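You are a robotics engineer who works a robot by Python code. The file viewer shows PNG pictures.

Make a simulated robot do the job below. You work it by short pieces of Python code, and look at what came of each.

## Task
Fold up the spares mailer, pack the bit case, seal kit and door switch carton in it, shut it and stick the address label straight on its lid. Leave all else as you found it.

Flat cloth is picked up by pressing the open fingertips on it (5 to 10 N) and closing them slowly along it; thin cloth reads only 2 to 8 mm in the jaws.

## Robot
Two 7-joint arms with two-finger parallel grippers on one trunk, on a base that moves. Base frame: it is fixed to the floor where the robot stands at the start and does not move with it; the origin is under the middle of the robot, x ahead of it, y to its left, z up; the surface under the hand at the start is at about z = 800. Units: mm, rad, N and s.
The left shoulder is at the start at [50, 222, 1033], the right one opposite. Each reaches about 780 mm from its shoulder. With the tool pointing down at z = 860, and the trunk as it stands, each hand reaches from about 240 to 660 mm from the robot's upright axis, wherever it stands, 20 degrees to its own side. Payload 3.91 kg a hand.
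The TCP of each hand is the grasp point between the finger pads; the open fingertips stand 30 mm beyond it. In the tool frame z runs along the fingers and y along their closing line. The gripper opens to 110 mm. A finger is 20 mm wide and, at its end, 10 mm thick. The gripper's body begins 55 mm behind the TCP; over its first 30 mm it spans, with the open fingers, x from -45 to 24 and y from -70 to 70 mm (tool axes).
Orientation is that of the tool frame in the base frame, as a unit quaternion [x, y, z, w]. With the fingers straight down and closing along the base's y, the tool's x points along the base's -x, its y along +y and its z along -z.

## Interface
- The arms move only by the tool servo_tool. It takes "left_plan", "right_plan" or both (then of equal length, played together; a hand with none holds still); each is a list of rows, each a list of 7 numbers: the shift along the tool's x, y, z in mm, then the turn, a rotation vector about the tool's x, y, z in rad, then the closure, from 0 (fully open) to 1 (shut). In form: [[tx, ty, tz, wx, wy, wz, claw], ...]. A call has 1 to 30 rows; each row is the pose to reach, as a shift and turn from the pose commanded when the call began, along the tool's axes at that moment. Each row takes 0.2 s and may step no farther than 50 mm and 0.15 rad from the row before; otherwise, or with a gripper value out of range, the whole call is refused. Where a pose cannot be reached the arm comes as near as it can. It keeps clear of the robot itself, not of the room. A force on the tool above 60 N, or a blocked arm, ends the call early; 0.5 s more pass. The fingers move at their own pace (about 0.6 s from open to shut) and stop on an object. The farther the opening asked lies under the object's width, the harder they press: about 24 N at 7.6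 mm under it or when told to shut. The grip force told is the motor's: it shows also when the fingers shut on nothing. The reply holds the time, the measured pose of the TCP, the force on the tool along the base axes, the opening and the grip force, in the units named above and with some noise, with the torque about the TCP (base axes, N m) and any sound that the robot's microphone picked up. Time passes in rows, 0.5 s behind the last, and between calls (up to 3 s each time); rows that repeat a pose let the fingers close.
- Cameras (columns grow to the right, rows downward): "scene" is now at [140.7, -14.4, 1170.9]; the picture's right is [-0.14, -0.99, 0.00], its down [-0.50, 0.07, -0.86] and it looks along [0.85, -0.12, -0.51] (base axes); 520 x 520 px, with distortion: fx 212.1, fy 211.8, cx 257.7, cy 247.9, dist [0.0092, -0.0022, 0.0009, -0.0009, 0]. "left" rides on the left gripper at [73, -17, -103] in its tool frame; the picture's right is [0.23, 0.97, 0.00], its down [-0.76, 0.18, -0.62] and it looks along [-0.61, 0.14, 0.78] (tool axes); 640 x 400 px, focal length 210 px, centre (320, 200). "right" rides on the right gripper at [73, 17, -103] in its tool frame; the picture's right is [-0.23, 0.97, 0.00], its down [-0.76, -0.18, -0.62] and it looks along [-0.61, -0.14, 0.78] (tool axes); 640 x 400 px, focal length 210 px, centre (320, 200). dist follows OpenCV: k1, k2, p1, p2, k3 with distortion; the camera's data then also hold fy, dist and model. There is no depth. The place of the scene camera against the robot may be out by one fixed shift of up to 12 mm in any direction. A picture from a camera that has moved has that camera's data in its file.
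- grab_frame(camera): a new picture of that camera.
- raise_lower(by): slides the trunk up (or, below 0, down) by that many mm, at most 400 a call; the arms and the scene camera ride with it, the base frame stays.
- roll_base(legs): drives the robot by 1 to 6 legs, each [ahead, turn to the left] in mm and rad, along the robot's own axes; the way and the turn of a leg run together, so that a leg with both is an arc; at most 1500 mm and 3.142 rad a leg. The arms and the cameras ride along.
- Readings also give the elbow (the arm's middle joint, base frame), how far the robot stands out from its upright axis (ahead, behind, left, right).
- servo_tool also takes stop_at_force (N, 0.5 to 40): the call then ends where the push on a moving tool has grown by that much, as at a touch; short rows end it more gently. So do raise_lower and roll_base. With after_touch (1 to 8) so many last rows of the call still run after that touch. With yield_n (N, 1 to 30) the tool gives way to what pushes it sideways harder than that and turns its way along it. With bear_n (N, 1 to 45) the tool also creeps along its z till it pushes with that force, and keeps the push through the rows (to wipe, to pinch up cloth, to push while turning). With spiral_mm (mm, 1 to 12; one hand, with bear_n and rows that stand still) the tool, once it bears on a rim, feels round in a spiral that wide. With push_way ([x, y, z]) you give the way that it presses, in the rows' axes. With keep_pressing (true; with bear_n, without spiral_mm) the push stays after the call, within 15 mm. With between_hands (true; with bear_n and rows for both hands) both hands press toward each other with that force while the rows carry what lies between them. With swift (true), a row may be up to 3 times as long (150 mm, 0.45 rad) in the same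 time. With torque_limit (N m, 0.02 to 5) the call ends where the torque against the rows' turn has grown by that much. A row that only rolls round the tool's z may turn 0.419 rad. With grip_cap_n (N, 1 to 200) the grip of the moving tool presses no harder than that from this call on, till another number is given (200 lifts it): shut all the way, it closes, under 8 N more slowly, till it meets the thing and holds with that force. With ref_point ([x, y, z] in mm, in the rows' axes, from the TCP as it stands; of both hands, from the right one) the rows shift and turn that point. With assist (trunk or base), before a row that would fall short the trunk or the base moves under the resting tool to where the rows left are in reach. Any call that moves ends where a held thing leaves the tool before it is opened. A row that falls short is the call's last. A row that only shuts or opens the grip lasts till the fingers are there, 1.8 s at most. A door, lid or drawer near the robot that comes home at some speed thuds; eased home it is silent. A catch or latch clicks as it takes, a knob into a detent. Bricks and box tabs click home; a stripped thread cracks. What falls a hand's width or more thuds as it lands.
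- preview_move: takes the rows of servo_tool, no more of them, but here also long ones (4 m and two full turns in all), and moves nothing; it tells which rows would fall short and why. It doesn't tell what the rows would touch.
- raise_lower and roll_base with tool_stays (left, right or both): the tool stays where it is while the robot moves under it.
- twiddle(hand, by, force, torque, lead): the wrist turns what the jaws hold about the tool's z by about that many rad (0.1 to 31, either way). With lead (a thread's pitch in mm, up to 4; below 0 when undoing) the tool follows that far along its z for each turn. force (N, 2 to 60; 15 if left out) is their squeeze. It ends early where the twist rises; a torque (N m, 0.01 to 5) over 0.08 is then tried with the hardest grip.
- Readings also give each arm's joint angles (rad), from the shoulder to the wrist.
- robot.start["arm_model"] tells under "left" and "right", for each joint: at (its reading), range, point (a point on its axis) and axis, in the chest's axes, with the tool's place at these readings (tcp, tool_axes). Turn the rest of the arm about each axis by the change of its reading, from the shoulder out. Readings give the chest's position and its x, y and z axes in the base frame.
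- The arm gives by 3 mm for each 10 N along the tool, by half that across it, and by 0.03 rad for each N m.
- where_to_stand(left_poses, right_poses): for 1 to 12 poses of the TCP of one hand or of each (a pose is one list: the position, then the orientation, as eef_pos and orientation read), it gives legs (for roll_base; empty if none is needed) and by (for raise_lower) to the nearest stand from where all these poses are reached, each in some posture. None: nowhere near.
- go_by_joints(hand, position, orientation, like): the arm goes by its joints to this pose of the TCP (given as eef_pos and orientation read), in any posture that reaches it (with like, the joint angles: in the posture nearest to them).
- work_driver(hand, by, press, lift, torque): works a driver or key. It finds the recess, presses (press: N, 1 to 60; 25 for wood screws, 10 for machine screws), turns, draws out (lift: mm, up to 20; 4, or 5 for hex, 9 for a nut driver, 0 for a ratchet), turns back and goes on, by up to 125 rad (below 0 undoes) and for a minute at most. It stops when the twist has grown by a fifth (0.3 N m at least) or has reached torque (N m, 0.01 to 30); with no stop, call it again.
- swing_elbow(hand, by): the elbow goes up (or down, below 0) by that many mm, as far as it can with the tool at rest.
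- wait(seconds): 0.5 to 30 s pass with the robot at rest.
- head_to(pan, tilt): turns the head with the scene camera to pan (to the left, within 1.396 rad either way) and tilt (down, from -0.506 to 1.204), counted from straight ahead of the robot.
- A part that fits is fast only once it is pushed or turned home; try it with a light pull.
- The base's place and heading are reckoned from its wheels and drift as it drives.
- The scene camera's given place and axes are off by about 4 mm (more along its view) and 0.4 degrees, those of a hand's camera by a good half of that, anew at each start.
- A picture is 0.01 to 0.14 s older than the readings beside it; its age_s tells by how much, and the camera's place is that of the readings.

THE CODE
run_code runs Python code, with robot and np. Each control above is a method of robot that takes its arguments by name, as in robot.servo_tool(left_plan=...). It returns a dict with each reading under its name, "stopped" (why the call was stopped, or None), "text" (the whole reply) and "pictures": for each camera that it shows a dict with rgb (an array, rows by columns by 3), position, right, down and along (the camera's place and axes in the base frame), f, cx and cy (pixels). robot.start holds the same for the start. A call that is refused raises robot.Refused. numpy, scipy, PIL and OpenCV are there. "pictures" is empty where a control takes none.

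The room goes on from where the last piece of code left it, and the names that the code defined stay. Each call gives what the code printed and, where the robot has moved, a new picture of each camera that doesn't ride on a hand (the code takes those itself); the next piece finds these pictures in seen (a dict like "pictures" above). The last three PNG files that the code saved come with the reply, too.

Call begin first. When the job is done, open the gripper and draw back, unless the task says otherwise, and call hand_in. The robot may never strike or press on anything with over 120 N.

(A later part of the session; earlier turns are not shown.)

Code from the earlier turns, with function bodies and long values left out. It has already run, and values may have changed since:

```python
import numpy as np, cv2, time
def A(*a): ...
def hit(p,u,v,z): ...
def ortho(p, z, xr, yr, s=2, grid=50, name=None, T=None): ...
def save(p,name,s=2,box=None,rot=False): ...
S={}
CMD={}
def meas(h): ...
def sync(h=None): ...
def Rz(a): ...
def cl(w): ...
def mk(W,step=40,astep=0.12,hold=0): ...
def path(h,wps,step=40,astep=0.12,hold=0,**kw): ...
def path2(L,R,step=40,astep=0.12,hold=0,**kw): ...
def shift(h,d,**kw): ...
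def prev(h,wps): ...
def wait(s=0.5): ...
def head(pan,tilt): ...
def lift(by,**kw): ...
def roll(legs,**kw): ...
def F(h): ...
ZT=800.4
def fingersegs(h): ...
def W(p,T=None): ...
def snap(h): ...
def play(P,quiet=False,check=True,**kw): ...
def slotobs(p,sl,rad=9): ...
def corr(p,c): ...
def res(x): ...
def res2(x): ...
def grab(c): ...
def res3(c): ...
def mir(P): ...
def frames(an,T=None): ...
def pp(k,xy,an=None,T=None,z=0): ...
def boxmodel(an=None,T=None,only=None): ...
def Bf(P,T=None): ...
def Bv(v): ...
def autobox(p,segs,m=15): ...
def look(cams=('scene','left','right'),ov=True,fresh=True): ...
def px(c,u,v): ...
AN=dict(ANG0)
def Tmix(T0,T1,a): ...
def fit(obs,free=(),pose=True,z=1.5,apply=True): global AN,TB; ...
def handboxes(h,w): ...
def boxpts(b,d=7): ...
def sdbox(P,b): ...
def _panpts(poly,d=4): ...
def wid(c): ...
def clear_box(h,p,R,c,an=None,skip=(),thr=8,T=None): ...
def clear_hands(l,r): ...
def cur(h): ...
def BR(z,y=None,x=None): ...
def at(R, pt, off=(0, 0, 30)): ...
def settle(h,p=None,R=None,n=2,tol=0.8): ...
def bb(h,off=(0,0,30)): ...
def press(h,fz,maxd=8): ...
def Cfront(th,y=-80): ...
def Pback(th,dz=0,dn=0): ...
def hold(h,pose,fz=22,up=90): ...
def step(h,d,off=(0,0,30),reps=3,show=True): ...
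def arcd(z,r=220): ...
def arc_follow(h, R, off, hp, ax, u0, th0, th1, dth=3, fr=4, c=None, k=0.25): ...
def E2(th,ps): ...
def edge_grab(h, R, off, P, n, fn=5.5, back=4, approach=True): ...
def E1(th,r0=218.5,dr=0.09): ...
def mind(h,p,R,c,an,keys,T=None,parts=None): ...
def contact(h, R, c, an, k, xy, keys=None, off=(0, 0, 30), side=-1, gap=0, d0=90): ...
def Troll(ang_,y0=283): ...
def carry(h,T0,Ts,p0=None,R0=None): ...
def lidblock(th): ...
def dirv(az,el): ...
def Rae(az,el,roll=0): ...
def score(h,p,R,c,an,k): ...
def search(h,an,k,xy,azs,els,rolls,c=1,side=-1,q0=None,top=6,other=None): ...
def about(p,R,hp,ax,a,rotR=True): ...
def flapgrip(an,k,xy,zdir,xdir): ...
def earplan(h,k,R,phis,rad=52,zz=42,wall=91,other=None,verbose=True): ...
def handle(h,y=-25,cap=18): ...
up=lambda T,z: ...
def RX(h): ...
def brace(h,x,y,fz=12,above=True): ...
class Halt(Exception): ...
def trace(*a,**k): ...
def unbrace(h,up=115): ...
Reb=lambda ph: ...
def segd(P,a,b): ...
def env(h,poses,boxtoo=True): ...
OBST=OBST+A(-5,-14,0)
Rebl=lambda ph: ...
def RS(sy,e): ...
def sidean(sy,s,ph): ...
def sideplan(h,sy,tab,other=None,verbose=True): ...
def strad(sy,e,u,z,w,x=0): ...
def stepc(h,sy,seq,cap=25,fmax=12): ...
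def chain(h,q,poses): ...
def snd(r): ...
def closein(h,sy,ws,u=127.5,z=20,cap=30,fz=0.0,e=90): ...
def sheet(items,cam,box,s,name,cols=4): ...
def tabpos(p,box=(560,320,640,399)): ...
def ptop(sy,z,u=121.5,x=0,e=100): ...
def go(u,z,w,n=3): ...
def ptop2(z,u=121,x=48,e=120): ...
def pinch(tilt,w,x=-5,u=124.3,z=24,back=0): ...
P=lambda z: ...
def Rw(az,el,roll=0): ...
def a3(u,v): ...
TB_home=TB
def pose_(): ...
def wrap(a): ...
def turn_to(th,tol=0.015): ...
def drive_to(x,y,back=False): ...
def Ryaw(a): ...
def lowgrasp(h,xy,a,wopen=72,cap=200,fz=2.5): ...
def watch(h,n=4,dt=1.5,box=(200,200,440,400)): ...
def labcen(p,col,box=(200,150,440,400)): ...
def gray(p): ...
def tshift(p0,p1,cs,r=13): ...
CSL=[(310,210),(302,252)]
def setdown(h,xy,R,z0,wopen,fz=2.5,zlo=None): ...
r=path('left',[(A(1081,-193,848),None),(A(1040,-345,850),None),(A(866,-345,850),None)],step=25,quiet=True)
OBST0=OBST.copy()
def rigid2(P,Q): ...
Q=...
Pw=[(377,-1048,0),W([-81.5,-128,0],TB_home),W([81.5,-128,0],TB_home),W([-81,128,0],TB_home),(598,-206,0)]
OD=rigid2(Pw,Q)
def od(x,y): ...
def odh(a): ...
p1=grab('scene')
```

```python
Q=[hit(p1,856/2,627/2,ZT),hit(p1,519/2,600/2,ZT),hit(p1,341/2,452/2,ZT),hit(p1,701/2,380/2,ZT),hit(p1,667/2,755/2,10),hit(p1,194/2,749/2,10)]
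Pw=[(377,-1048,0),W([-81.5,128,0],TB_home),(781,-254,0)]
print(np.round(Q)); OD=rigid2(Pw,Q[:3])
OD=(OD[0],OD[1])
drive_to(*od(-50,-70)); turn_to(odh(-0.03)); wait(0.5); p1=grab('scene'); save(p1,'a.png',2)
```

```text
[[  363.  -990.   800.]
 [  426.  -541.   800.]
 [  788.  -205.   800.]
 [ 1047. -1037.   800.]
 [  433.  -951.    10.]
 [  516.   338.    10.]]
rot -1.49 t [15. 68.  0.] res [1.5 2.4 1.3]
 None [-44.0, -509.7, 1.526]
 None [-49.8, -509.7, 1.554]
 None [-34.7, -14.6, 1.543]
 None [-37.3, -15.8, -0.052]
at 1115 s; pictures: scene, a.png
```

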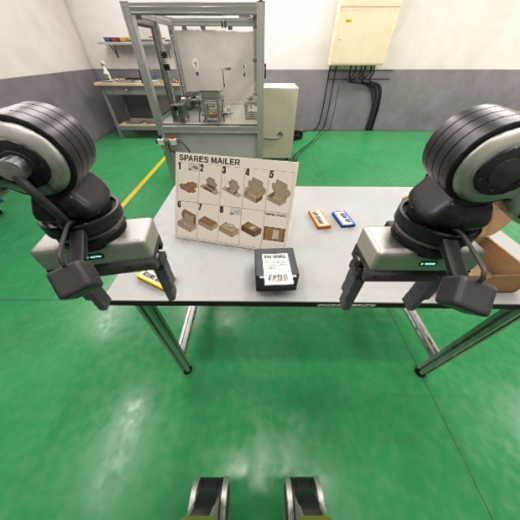

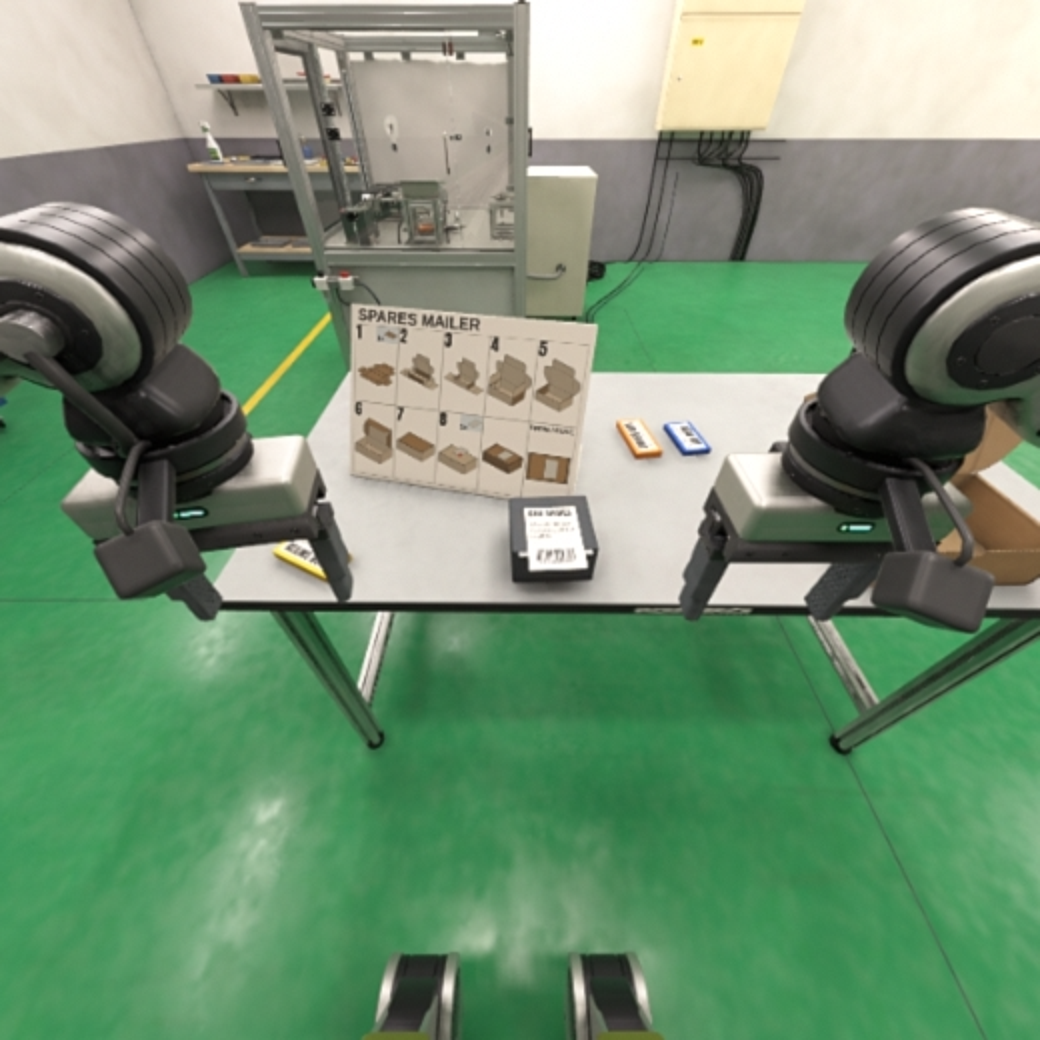

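```python
Q=[hit(p1,352/2,473/2,ZT),hit(p1,573/2,503/2,ZT)]; print(np.round(Q),np.round(hit(p1,312/2,556/2,ZT+15)))
roll([[170,0]]); head(0.3,0.85); wait(0.5); p1=grab('scene')
ortho(p1,ZT+15,(400,640),(150,420),s=4,grid=20,name='a.png'); print(meas('left')[0],meas('right')[0])
```

```text
[[ 733.  250.  800.]
 [ 630. -155.  800.]] [521. 257. 815.]
 None [132.9, -22.9, -0.054]
[ 461.8  137.9 1070.4] [ 433.5 -221.7 1069.7]
at 1119 s; pictures: scene, a.png
```

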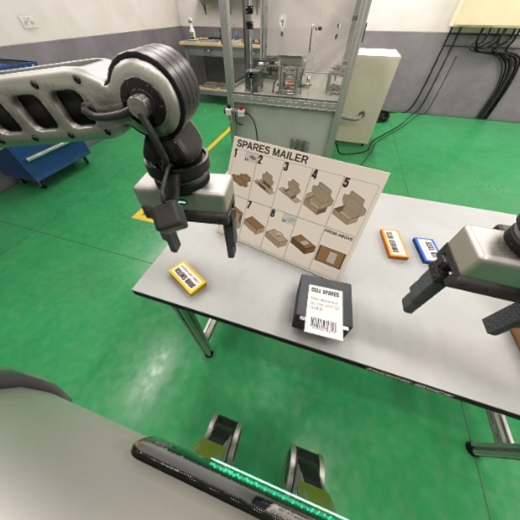

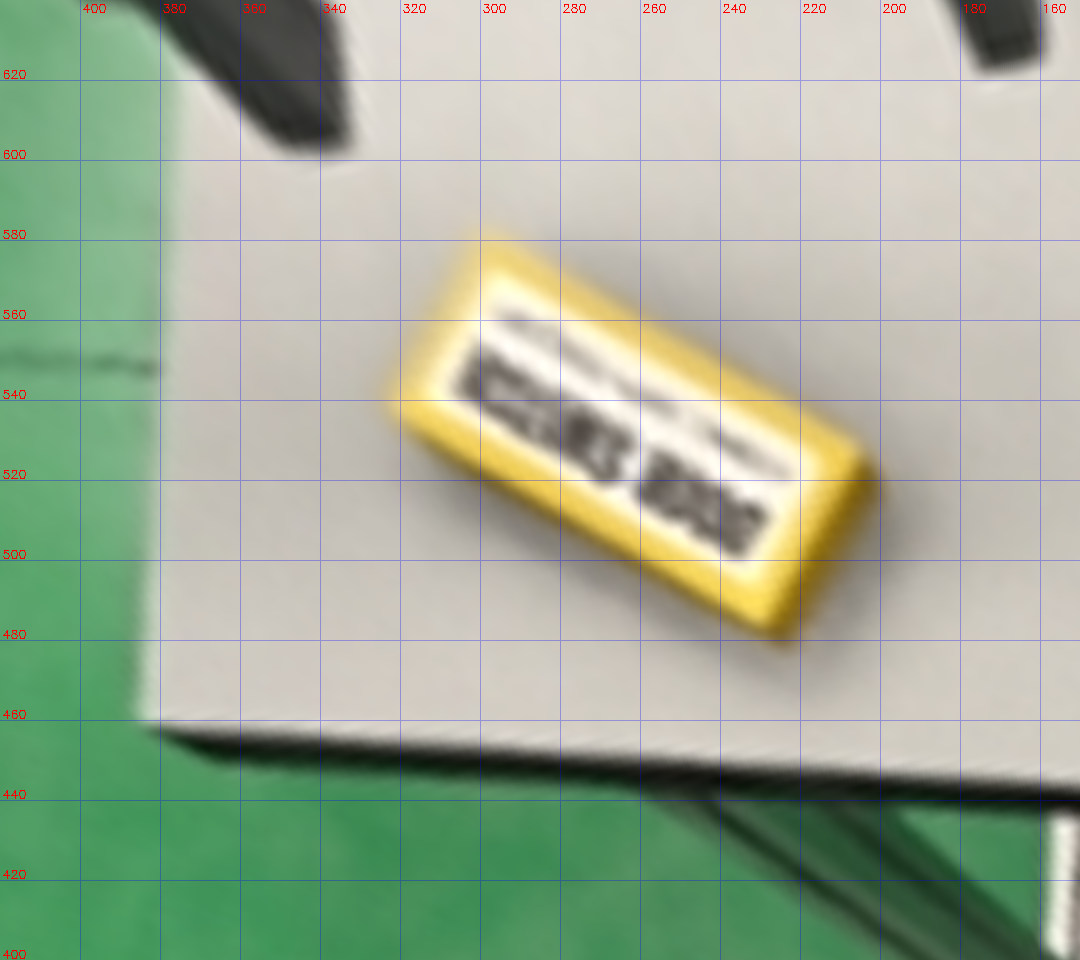

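```python
OD=rigid2([(698,219),(598,-206)],Q); OD=(A(33,42,0),Rz(0)); OBST=OBST0@OD[1].T+OD[0]
path('right',[(A(380,-480,1060),Ryaw(-25))],quiet=True)
lift(-70)
wp=[(A(520,240,960),Ryaw(40),cl(80)),(A(532,263,890),Ryaw(59))]
print(env('left',mk({'left':wp})['left'],False)); path('left',wp,quiet=True); settle('left'); wait(0.5)
pL=grab('left'); ortho(pL,ZT+14,(460,610),(190,340),s=5,grid=10,name='a.png')
wp=[(A(530,250,850),Ryaw(40),1),(A(540,90,860),Ryaw(0)),(A(545,70,950),None),(A(545,-265,950),None),(A(520,-270,835),None)]
print(prev('left',wp),env('left',mk({'left':wp})['left']))
```

```text
rot -1.0 t [33. 52.  0.] res [9.5 9.5]
 None [133.9, -25.0, 1144.1]
((154, 7, 'hand'), (698, 0, 'forearm-box'))
left hand would fall short: row 4, 5 (row 4: joint 2 at its end (1 is at the shoulder); short by 37.0 mm and 0.0 rad; no clear posture reaches the last pose from here; it does with the tool turned by [-0.262, 0.0, 0.0] rad about the base axes; with assist the robot looks for a place from which the rows are in reach) ((22, 23, 'hand'), (297, 23, 'forearm-box'))
at 1126 s; pictures: scene, a.png
```

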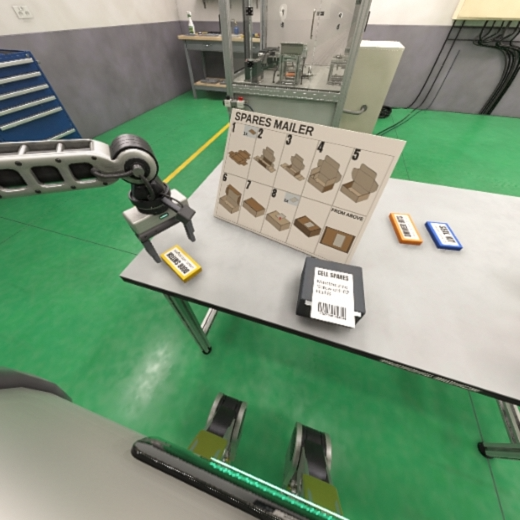

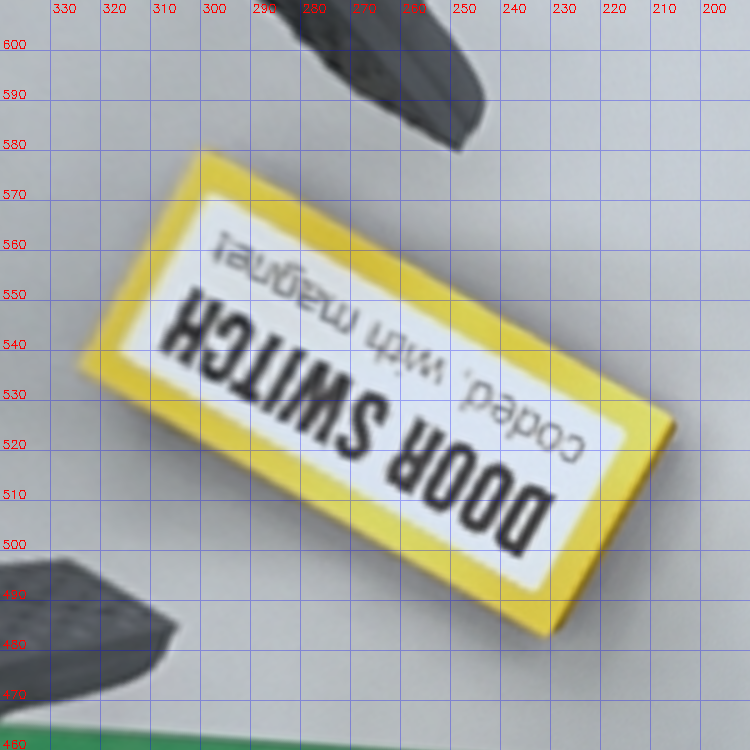

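```python
lowgrasp('left',(531.5,265),60,wopen=68,cap=18)
y0=grab('left')
r=path('left',[(A(531,265,848),None),(A(540,120,852),Ryaw(10))],step=20,astep=0.1,quiet=True); wait(1); print(r['stopped'],S['left_width'],S['left_finger_force'],tshift(y0,grab('left'),CSL))
r=roll([[0,-0.45]],tool_stays='left'); print(meas('left')[0],S['left_width'])
wp=[(A(540,110,950),Ryaw(0),1),(A(540,-280,950),Ryaw(-10)),(A(520,-300,950),Ryaw(-10)),(A(520,-300,835),None)]
print(prev('left',wp),env('left',mk({'left':wp})['left']),clear_hands((wp[2][0],wp[2][1],0.5),cur('right')))
```

```text
touch [531.9 265.9 829.9] [-1.4  2.9  4.7]
L p=[531.4 264.5 831.3] err=[-0.1 -0.5  2.4] aerr=0.005 F=[0.1, 0.9, 5.4] T=[0.0, 0.02, 0.03] w=51.2 g=17.0
None 51.2 16.7 [[0.0, 0.0], [0.0, 0.0]]
 None [136.6, -22.8, -0.495]
[537.7 120.6 850.7] 51.2
every row is in reach ((35, 9, 'hand'), (227, 16, 'forearm-box')) (259.5, 'cam/body')
at 1142 s; pictures: scene
```

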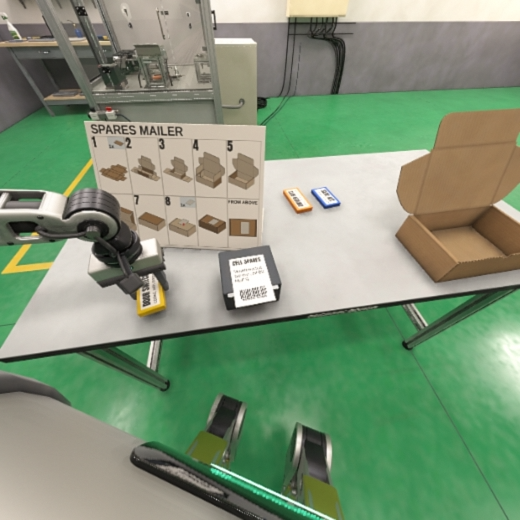

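```python
r=path('left',[(A(540,110,955),Ryaw(0),1)],step=20,quiet=True); wait(0.5); print(r['stopped'],S['left_width'],tshift(y0,grab('left'),CSL))
if not r['stopped'] and S['left_width']>45:
    r=path('left',[(A(540,-290,955),Ryaw(-5)),(A(525,-310,900),Ryaw(-3))],step=30,quiet=True); print(r['stopped'],S['left_width'])
    if not r['stopped']:
        setdown('left',(525,-310),Ryaw(-3),ZT+31,68)
        sync('left'); shift('left',[0,0,140],quiet=True,grip_cap_n=200)
head(0.1,0.75); wait(0.5); p1=grab('scene'); save(p1,'a.png',2.5)
```

```text
None 51.2 [[0.0, 0.0], [0.0, 0.0]]
None 51.2
down [ 524.4 -310.1  830.6] [0.5 0.9 3.8]
at 1157 s; pictures: scene, a.png
```

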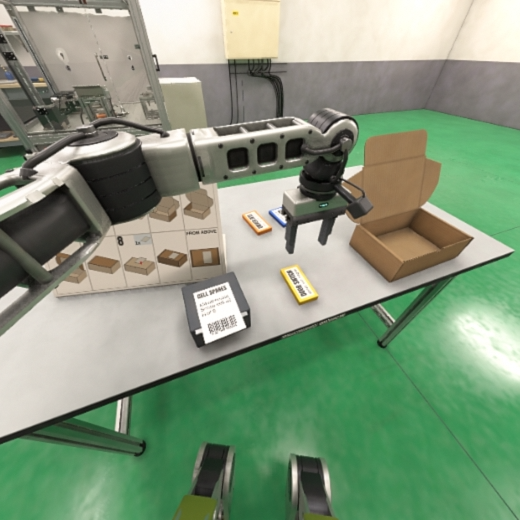

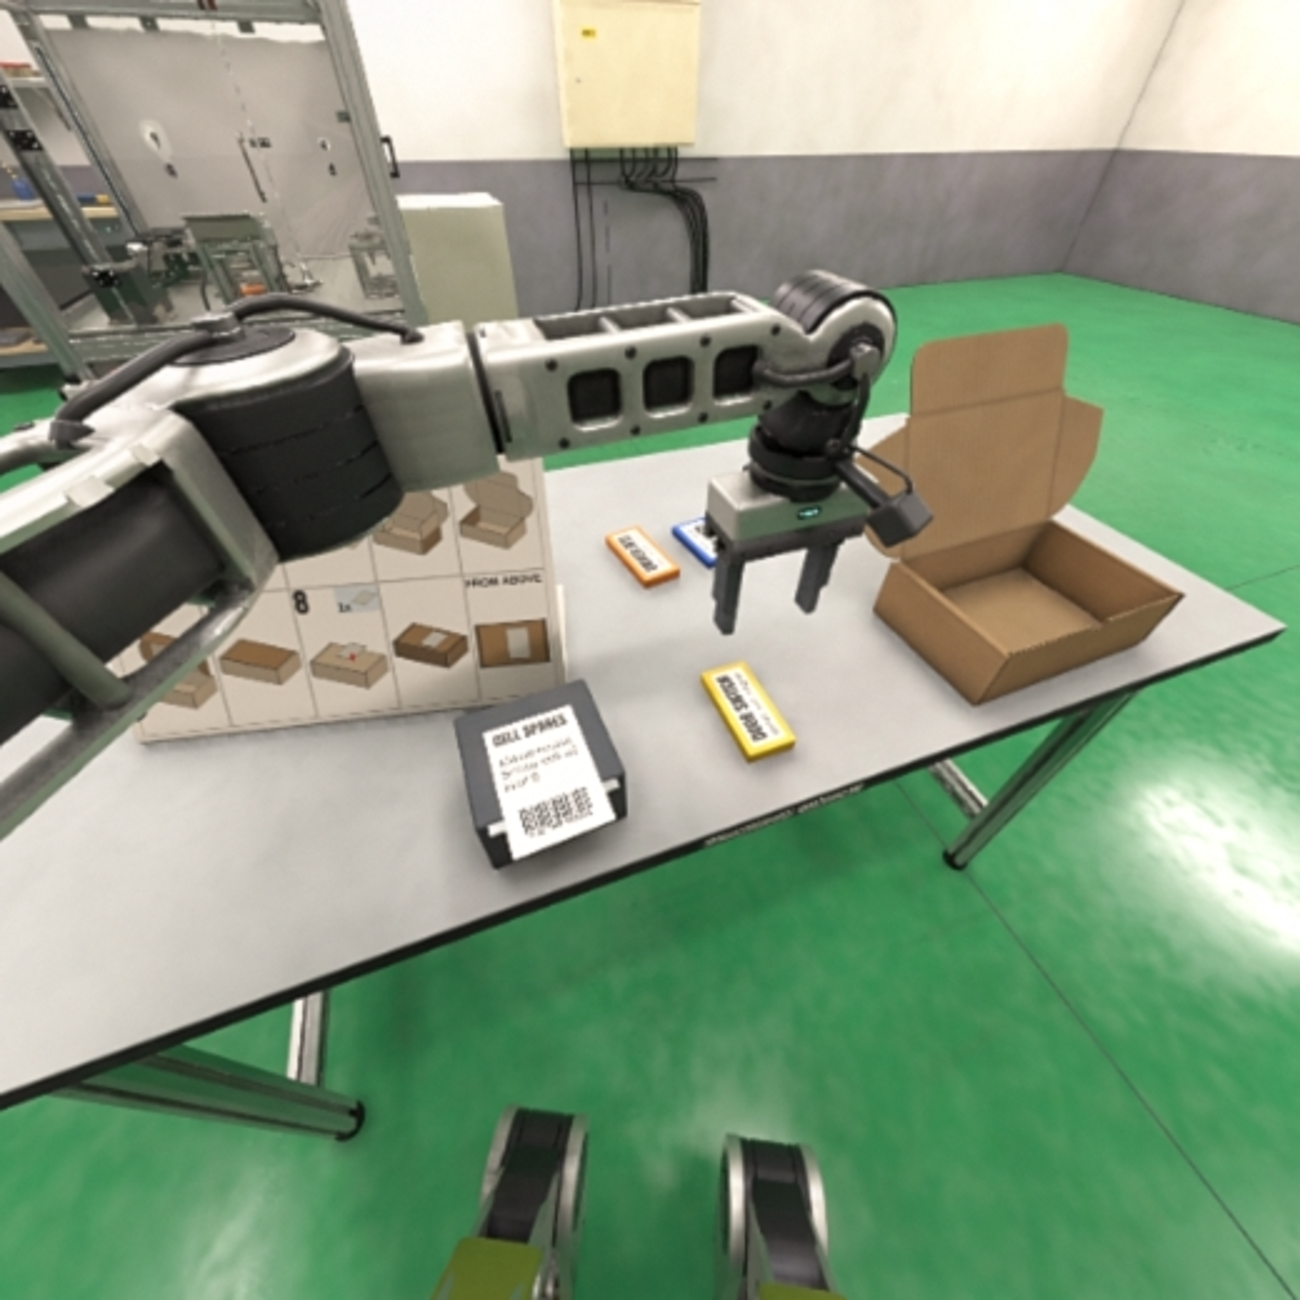

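```python
def home(z=1040,yl=165,yr=-185,x=325):
    p=pose_(); Rh=Rz(p[2]); o=A(p[0],p[1],0); hd=np.rad2deg(p[2])
    path2([(o+Rh@A(x,yl,z),Ryaw(hd+10),cl(80))],[(o+Rh@A(x,yr,z),Ryaw(hd),cl(80))],quiet=True)
path('left',[(A(480,-100,1000),Ryaw(-10))],quiet=True)
home(z=1000)
roll([[-190,0]]); head(0,0.75)
drive_to(-10,-545); turn_to(-0.06); wait(0.5); p1=grab('scene'); save(p1,'a.png',2)
```

```text
None [-38.5, 66.6, -0.502]
 None [-41.6, 69.1, -1.506]
 None [-37.4, 68.5, -1.527]
 None [-5.5, -561.0, -1.522]
 None [-5.2, -561.8, -0.108]
 None [-2.7, -561.1, -0.057]
at 1176 s; pictures: scene, a.png
```

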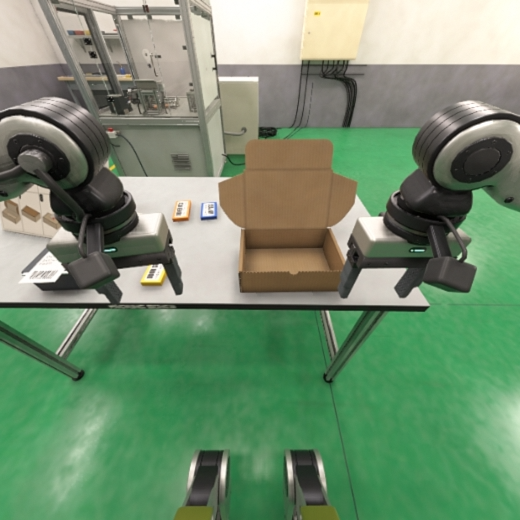

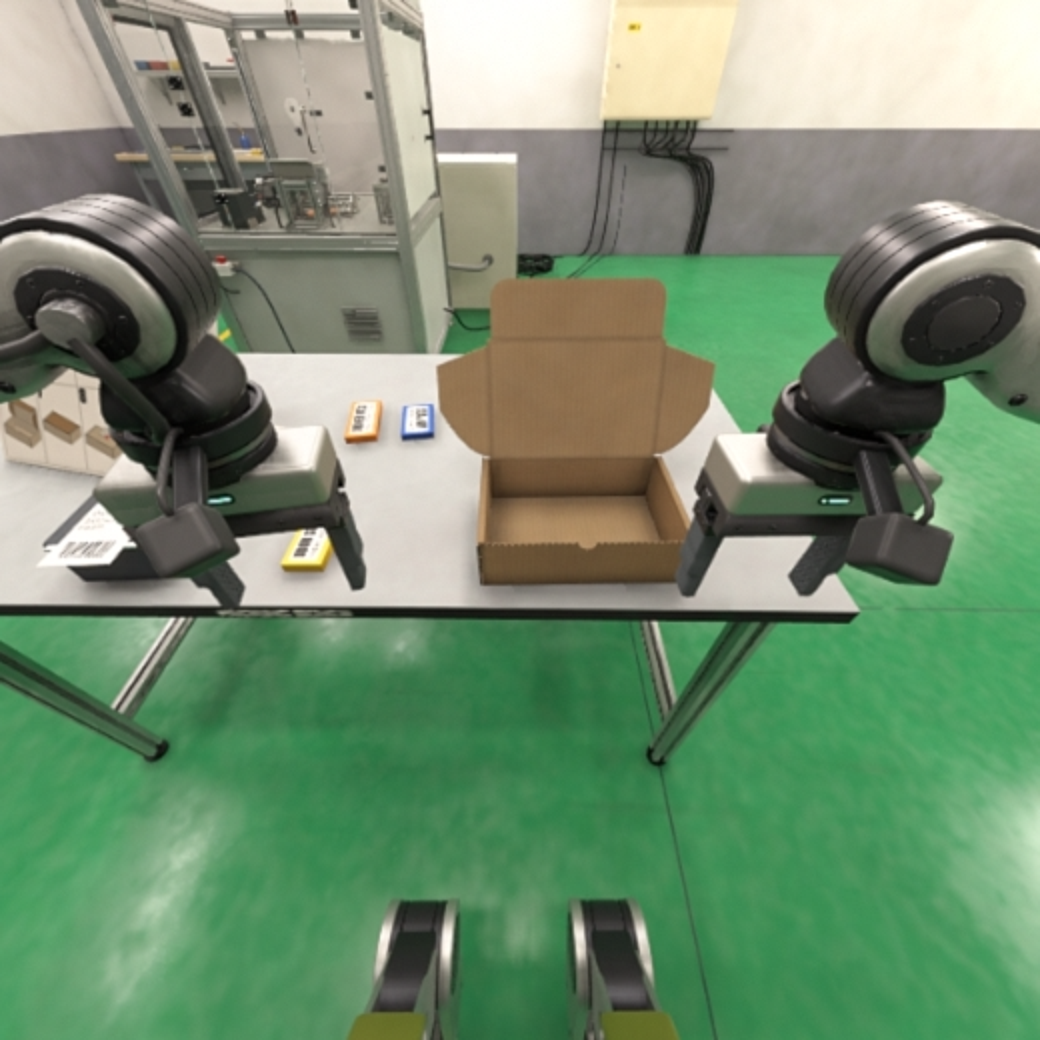

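```python
Q=[hit(p1,860/2,613/2,ZT),hit(p1,481/2,584/2,ZT),hit(p1,688/2,544/2,ZT+77)]
OD=rigid2([(377,-1048,0),W([-81.5,128,0],TB_home),W([-81,-128,0],TB_home)],Q); print(np.round(Q),np.round(hit(p1,364/2,420/2,ZT+11)),np.round(hit(p1,418/2,420/2,ZT+9)))
TB=(OD[0]+OD[1]@TB_home[0],OD[1]@TB_home[1]); OBST=OBST0@OD[1].T+OD[0]
d=od(190,-600)[0]-pose_()[0]; print(d)
roll([[float(d),0]]); head(0,0.85)
RV=BR([0,0,-1],x=[-1,0,0])
path2([(at(RV,[-10,190,150]),RV)],[(at(RV,[10,-190,150]),RV)],quiet=True)
look()
```

```text
rot -2.2 t [45. 73.  0.] res [ 5.7  6.  11.7]
[[ 381. -994.  800.]
 [ 448. -546.  800.]
 [ 434. -784.  877.]] [ 816. -331.  811.] [ 814. -430.  809.]
214.46313360373358
 None [215.8, -573.2, -0.052]
at 1181 s; pictures: scene, scene_.png, left_.png, right_.png
```

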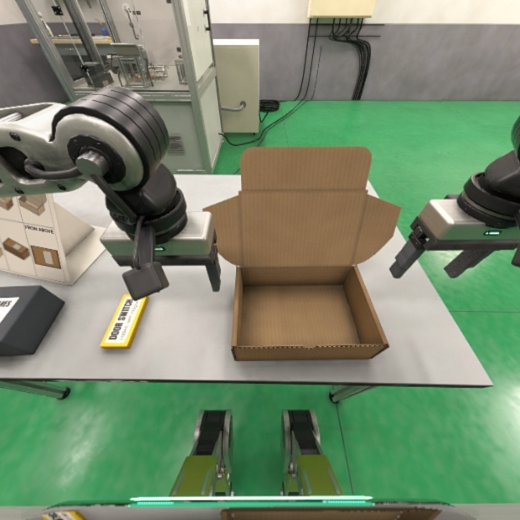

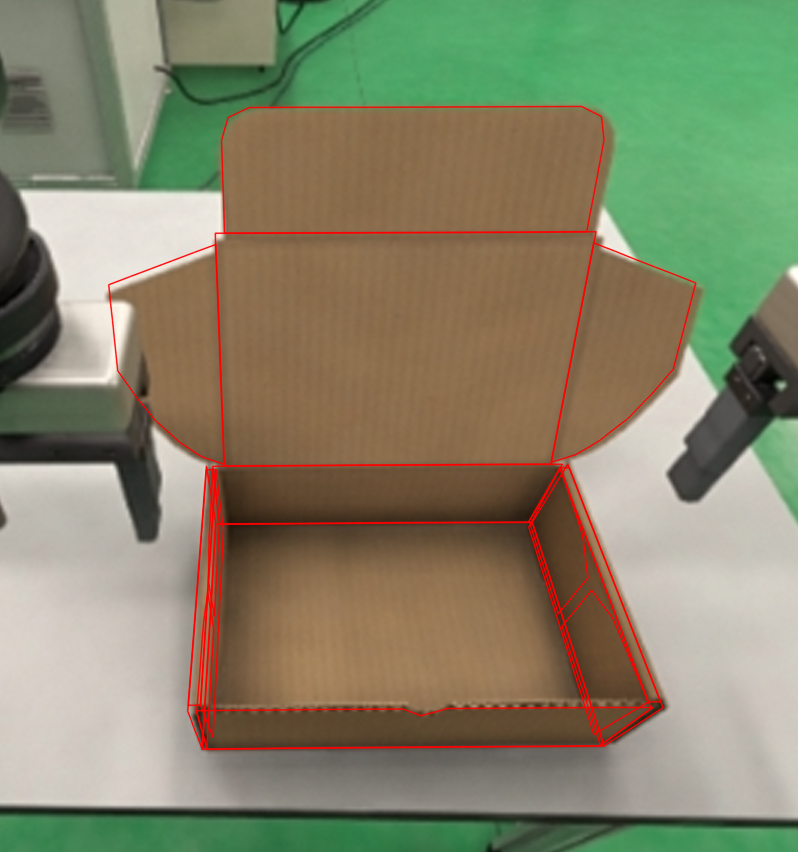

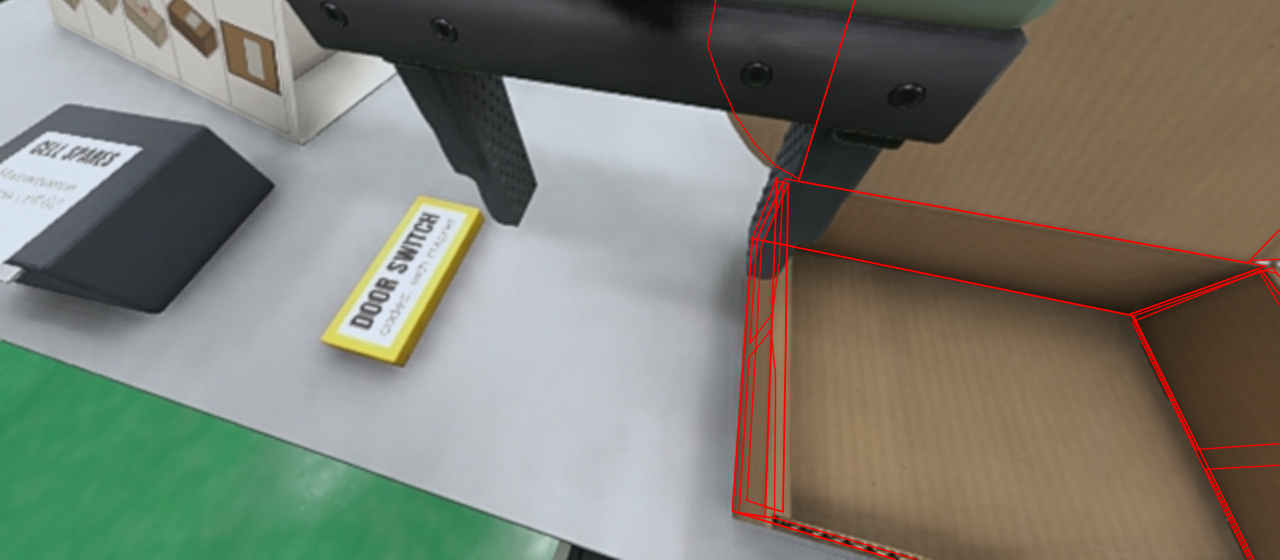

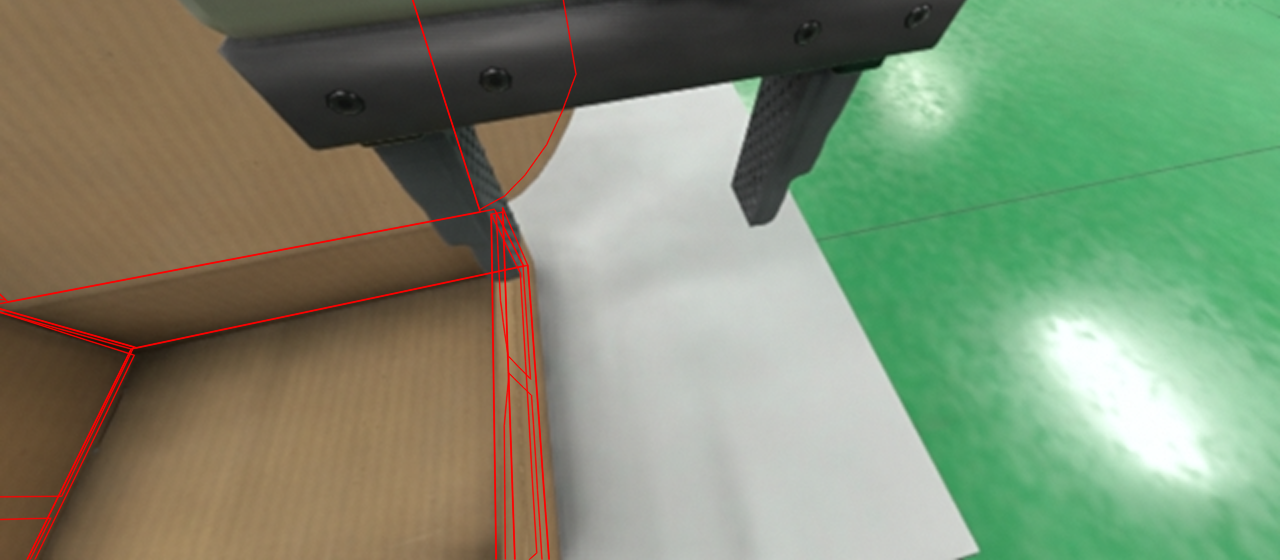

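```python
TB=(TB[0]+Bv([0,-2.5,0]),TB[1]); AN.update(sideL=89,stripL=91,innerL=90)
pS=grab('scene'); print(np.round(hit(pS,73,284,ZT)),od(598,-206))
def safe(h,wps,m=20,mb=15,**kw):
    Pp=mk({h:wps},step=20,astep=0.1)[h]; e=env(h,Pp); cb=[c for c in (clear_box(h,*x,thr=mb) for x in Pp[1:]) if c]
    if e[0][0]<m or e[1][0]<mb or cb: raise Halt(f'clearance {e} {cb[:3]}')
    return path(h,wps,quiet=True,**kw)
safe('left',[(A(560,-370,960),Ryaw(0)),(A(700,-345,900),Ryaw(0)),(A(816,-335,890),Ryaw(-2))],mb=10); settle('left'); wait(0.5)
pL=grab('left'); ortho(pL,ZT+10,(730,900),(-480,-280),s=5,grid=10,name='a.png')
```

```text
[ 635. -163.  800.] [ 634.559 -155.435]
at 1186 s; pictures: scene, a.png
```

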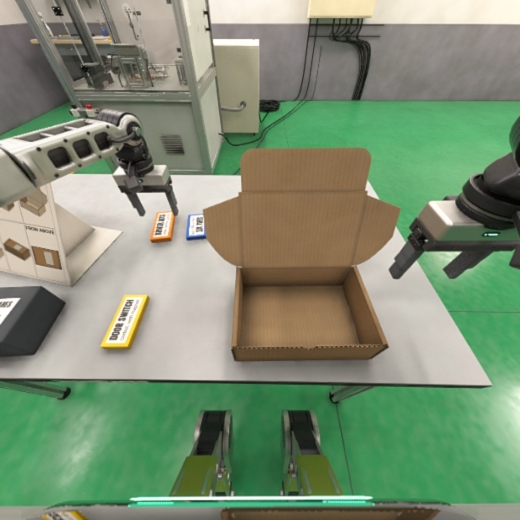

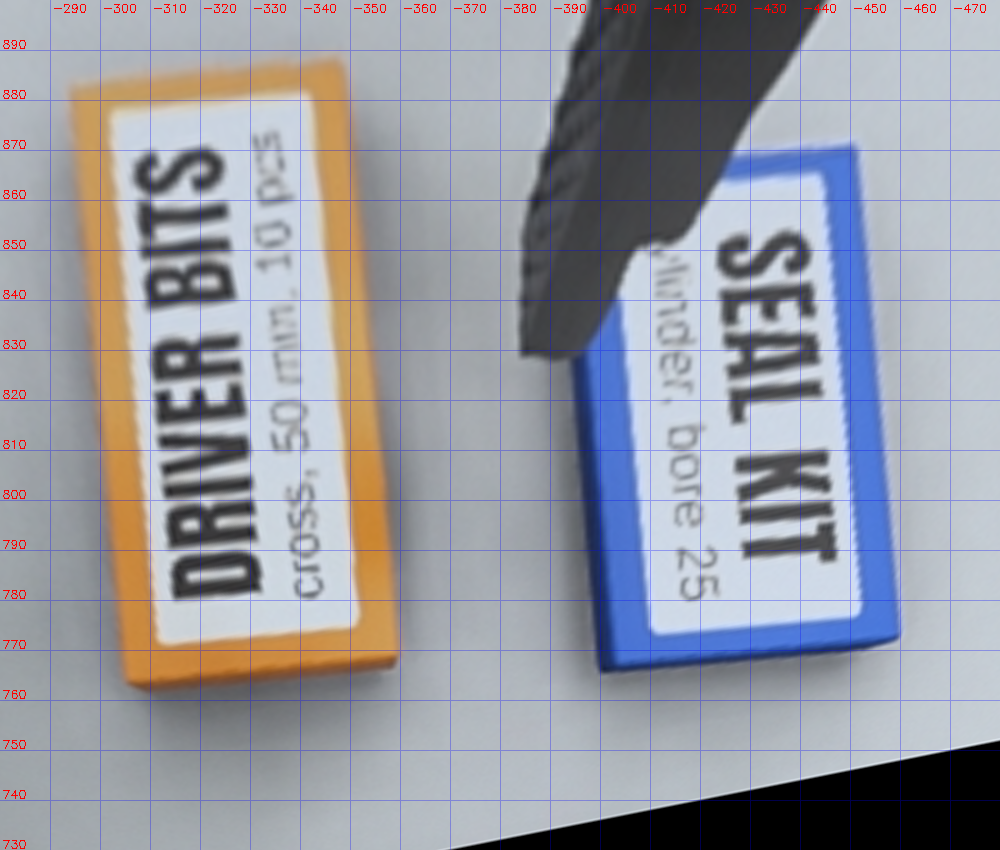

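```python
RV=BR([0,0,-1],x=[-1,0,0])
def pack(yB,wopen,xB=6):
    h='left'
    r=safe(h,[(CMD[h][0]*A(1,1,0)+A(0,0,852),None),(at(RV,[130,305,24]),RV),(at(RV,[xB,262,30]),RV),(at(RV,[xB,250,105]),RV),(at(RV,[xB,yB,105]),RV)],mb=8,step=28)
    print(r['stopped'],S['left_width'])
    if r['stopped'] or S['left_width']<45: raise Halt('lost')
    path(h,[(at(RV,[xB,yB,30]),RV)],step=25,quiet=True); settle(h,n=3,tol=0.6); wait(0.5); print(bb(h))
path('right',[(at(RV,[-20,-330,170]),RV)],quiet=True)
lowgrasp('left',(825.5,-327),5,wopen=70)
pack(-68,60)
look(('left',))
```

```text
touch [ 826.5 -329.2  829.5] [-2.3  0.9  4.4]
L p=[ 826.2 -330.5  831.4] err=[ 0.7 -3.5  4. ] aerr=0.004 F=[-0.1, -1.8, 3.3] T=[0.07, 0.06, 0.07] w=54.3 g=24.0
None 54.3
L ptB=[  4.4 -66.1  30.7] FB=[ 0.1  0.2 -1.9] w=54.3
at 1205 s; pictures: scene, left_.png
```

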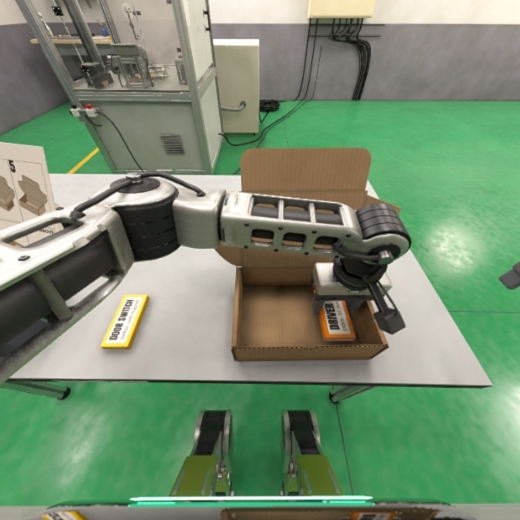

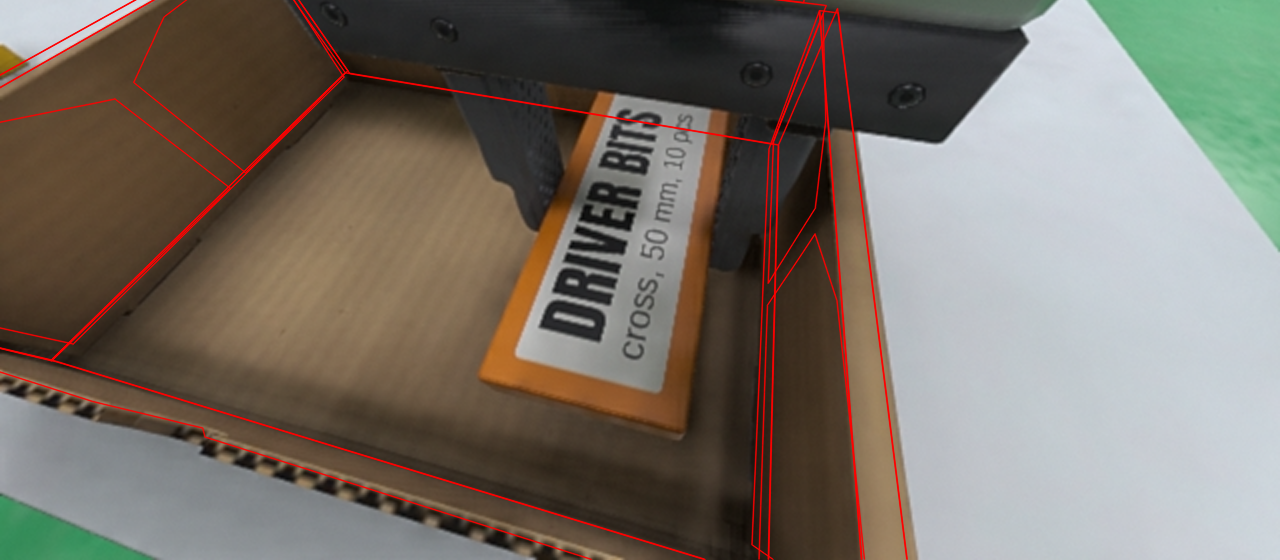

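```python
def release(yB,wopen,xB=6):
    h='left'; setdown(h,W([xB,yB,0])[:2],RV,ZT+34,wopen); print(bb(h))
    p=CMD[h][0]; path(h,[(p+A(0,0,20),None),(p+A(0,0,112),None)],step=20,quiet=True)
release(-66.5,59.5)
safe('left',[(at(RV,[0,280,112]),RV,cl(74)),(at(RV,[140,305,70]),RV),(A(819,-427,885),Ryaw(5))],mb=8); settle('left'); wait(0.5)
pL=grab('left'); ortho(pL,ZT+9,(750,890),(-490,-370),s=5,grid=10,name='a.png')
```

```text
down [ 523.5 -740.7  832.3] [ 1.4 -0.3  3.5]
L ptB=[  5.5 -65.8   2.5] FB=[-0.2  0.2 -0.1] w=59.3
at 1218 s; pictures: scene, a.png
```

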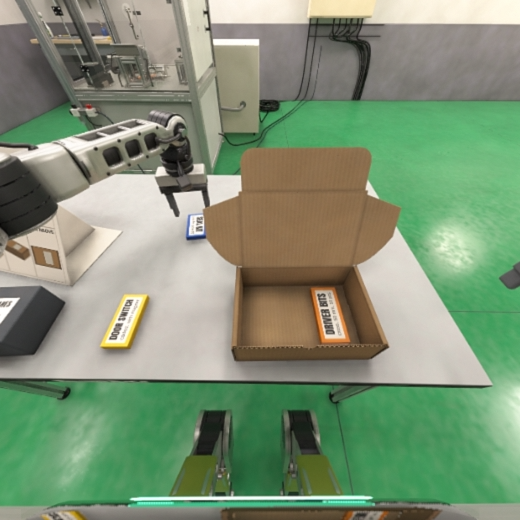

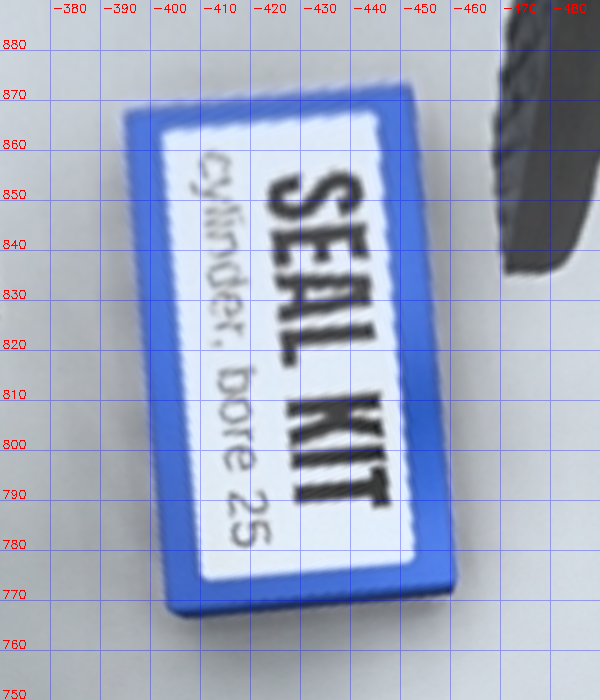

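```python
lowgrasp('left',(820.5,-428),5,wopen=72)
pack(3.5,62); release(3,61.5)
safe('left',[(at(RV,[0,280,112]),RV,cl(70)),(A(522,-312,885),Ryaw(-3))],mb=8); settle('left'); wait(0.5)
pL=grab('left'); ortho(pL,ZT+13,(450,600),(-380,-250),s=5,grid=10,name='a.png')
pS=grab('scene'); ortho(pS,12,(-90,90),(-135,135),s=4,grid=10,name='b.png',T=TB)
```

```text
touch [ 821.3 -427.1  830.1] [-0.7 -0.5  5.7]
L p=[ 819.7 -427.9  828.7] err=[-0.8  0.1  1.3] aerr=0.007 F=[-0.2, -0.6, 5.8] T=[0.05, 0.06, 0.03] w=57.1 g=23.6
None 57.1
L ptB=[ 7.   1.9 31.1] FB=[ 0.4  0.2 -1.1] w=57.1
down [ 527.3 -672.5  840.6] [0.9 0.6 8.5]
L ptB=[3.8 3.5 5.3] FB=[-0.5 -0.6 -0.9] w=61.1
at 1244 s; pictures: scene, a.png, b.png
```

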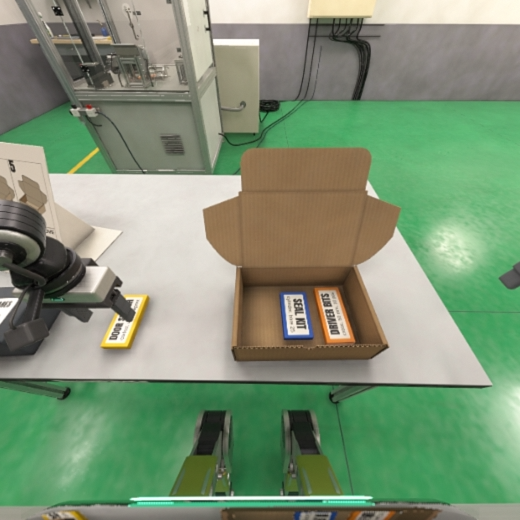

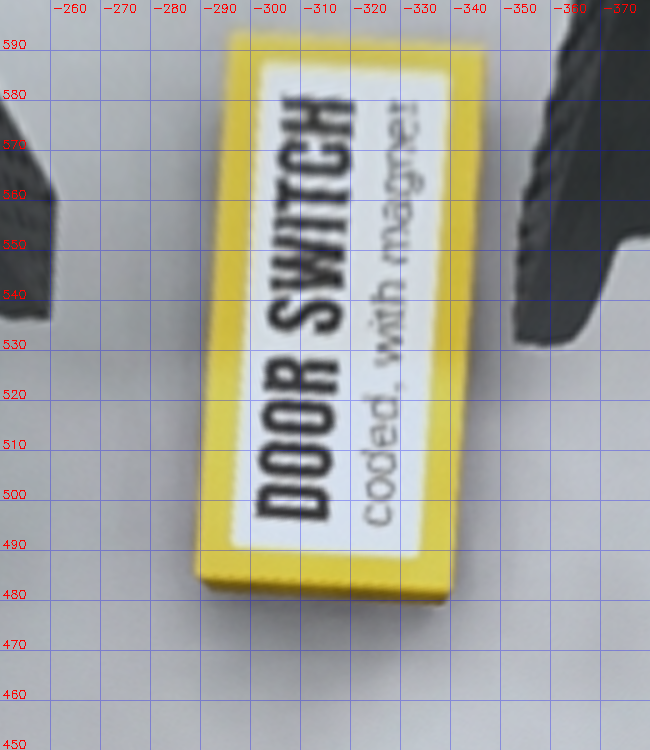

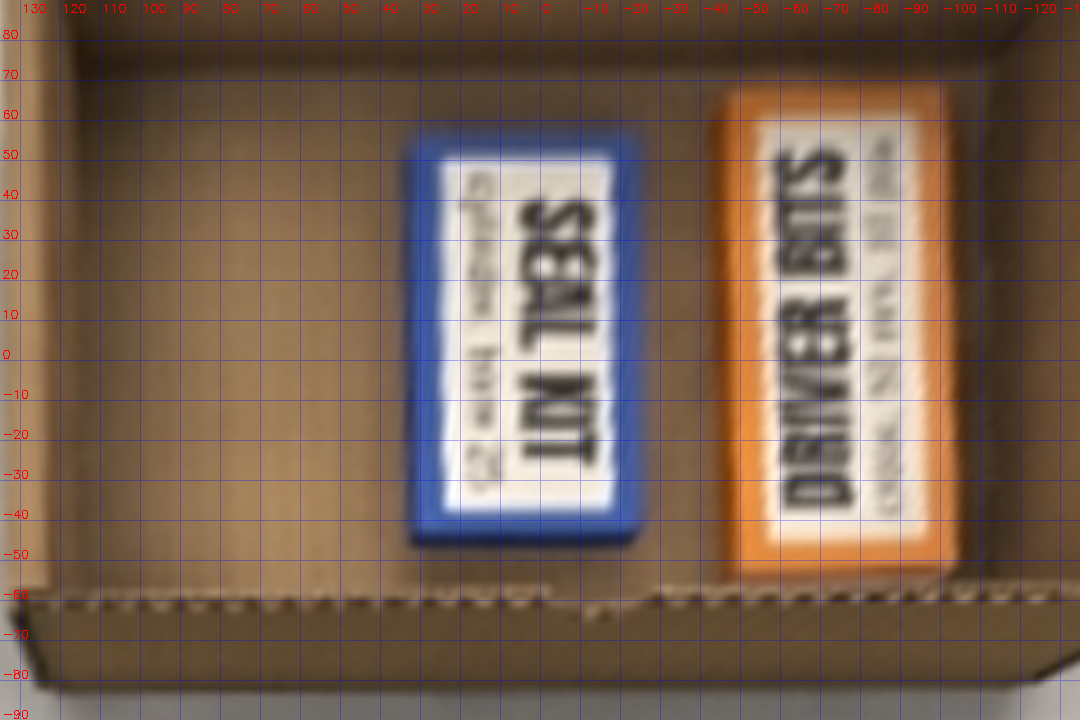

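```python
lowgrasp('left',(537.5,-318),-3.3,wopen=66,cap=18)
h='left'; yB=72
r=safe(h,[(CMD[h][0]*A(1,1,0)+A(0,0,852),None),(at(RV,[6,262,30]),RV),(at(RV,[6,250,105]),RV),(at(RV,[6,yB,105]),RV)],mb=8,step=28); print(r['stopped'],S['left_width'])
if not r['stopped']:
    path(h,[(at(RV,[6,yB,30]),RV)],step=25,quiet=True); settle(h,n=3,tol=0.6); wait(0.5); print(bb(h))
    setdown(h,W([6,yB,0])[:2],RV,ZT+34,55.5); print(bb(h))
    p=CMD[h][0]; path(h,[(p+Bv([0,-0.5,20]),None),(p+Bv([0,-1,112]),None),(at(RV,[-10,200,150]),RV,cl(60))],step=20,quiet=True,grip_cap_n=200)
look()
```

```text
touch [ 535.8 -318.3  829.9] [-0.7  1.8  5.2]
L p=[ 536.4 -319.2  830.2] err=[-1.1 -1.2  1.3] aerr=0.004 F=[0.9, 0.5, 4.5] T=[0.0, 0.04, 0.04] w=51.1 g=17.2
None 51.1
L ptB=[ 6.5 72.6 29.9] FB=[-0.   0.6  0. ] w=51.1
down [ 531.  -604.5  833.8] [ 0.3 -0.2  4.1]
L ptB=[ 5.8 70.7  2. ] FB=[0.9 0.4 0.5] w=55.7
at 1267 s; pictures: scene, scene_.png, left_.png, right_.png
```

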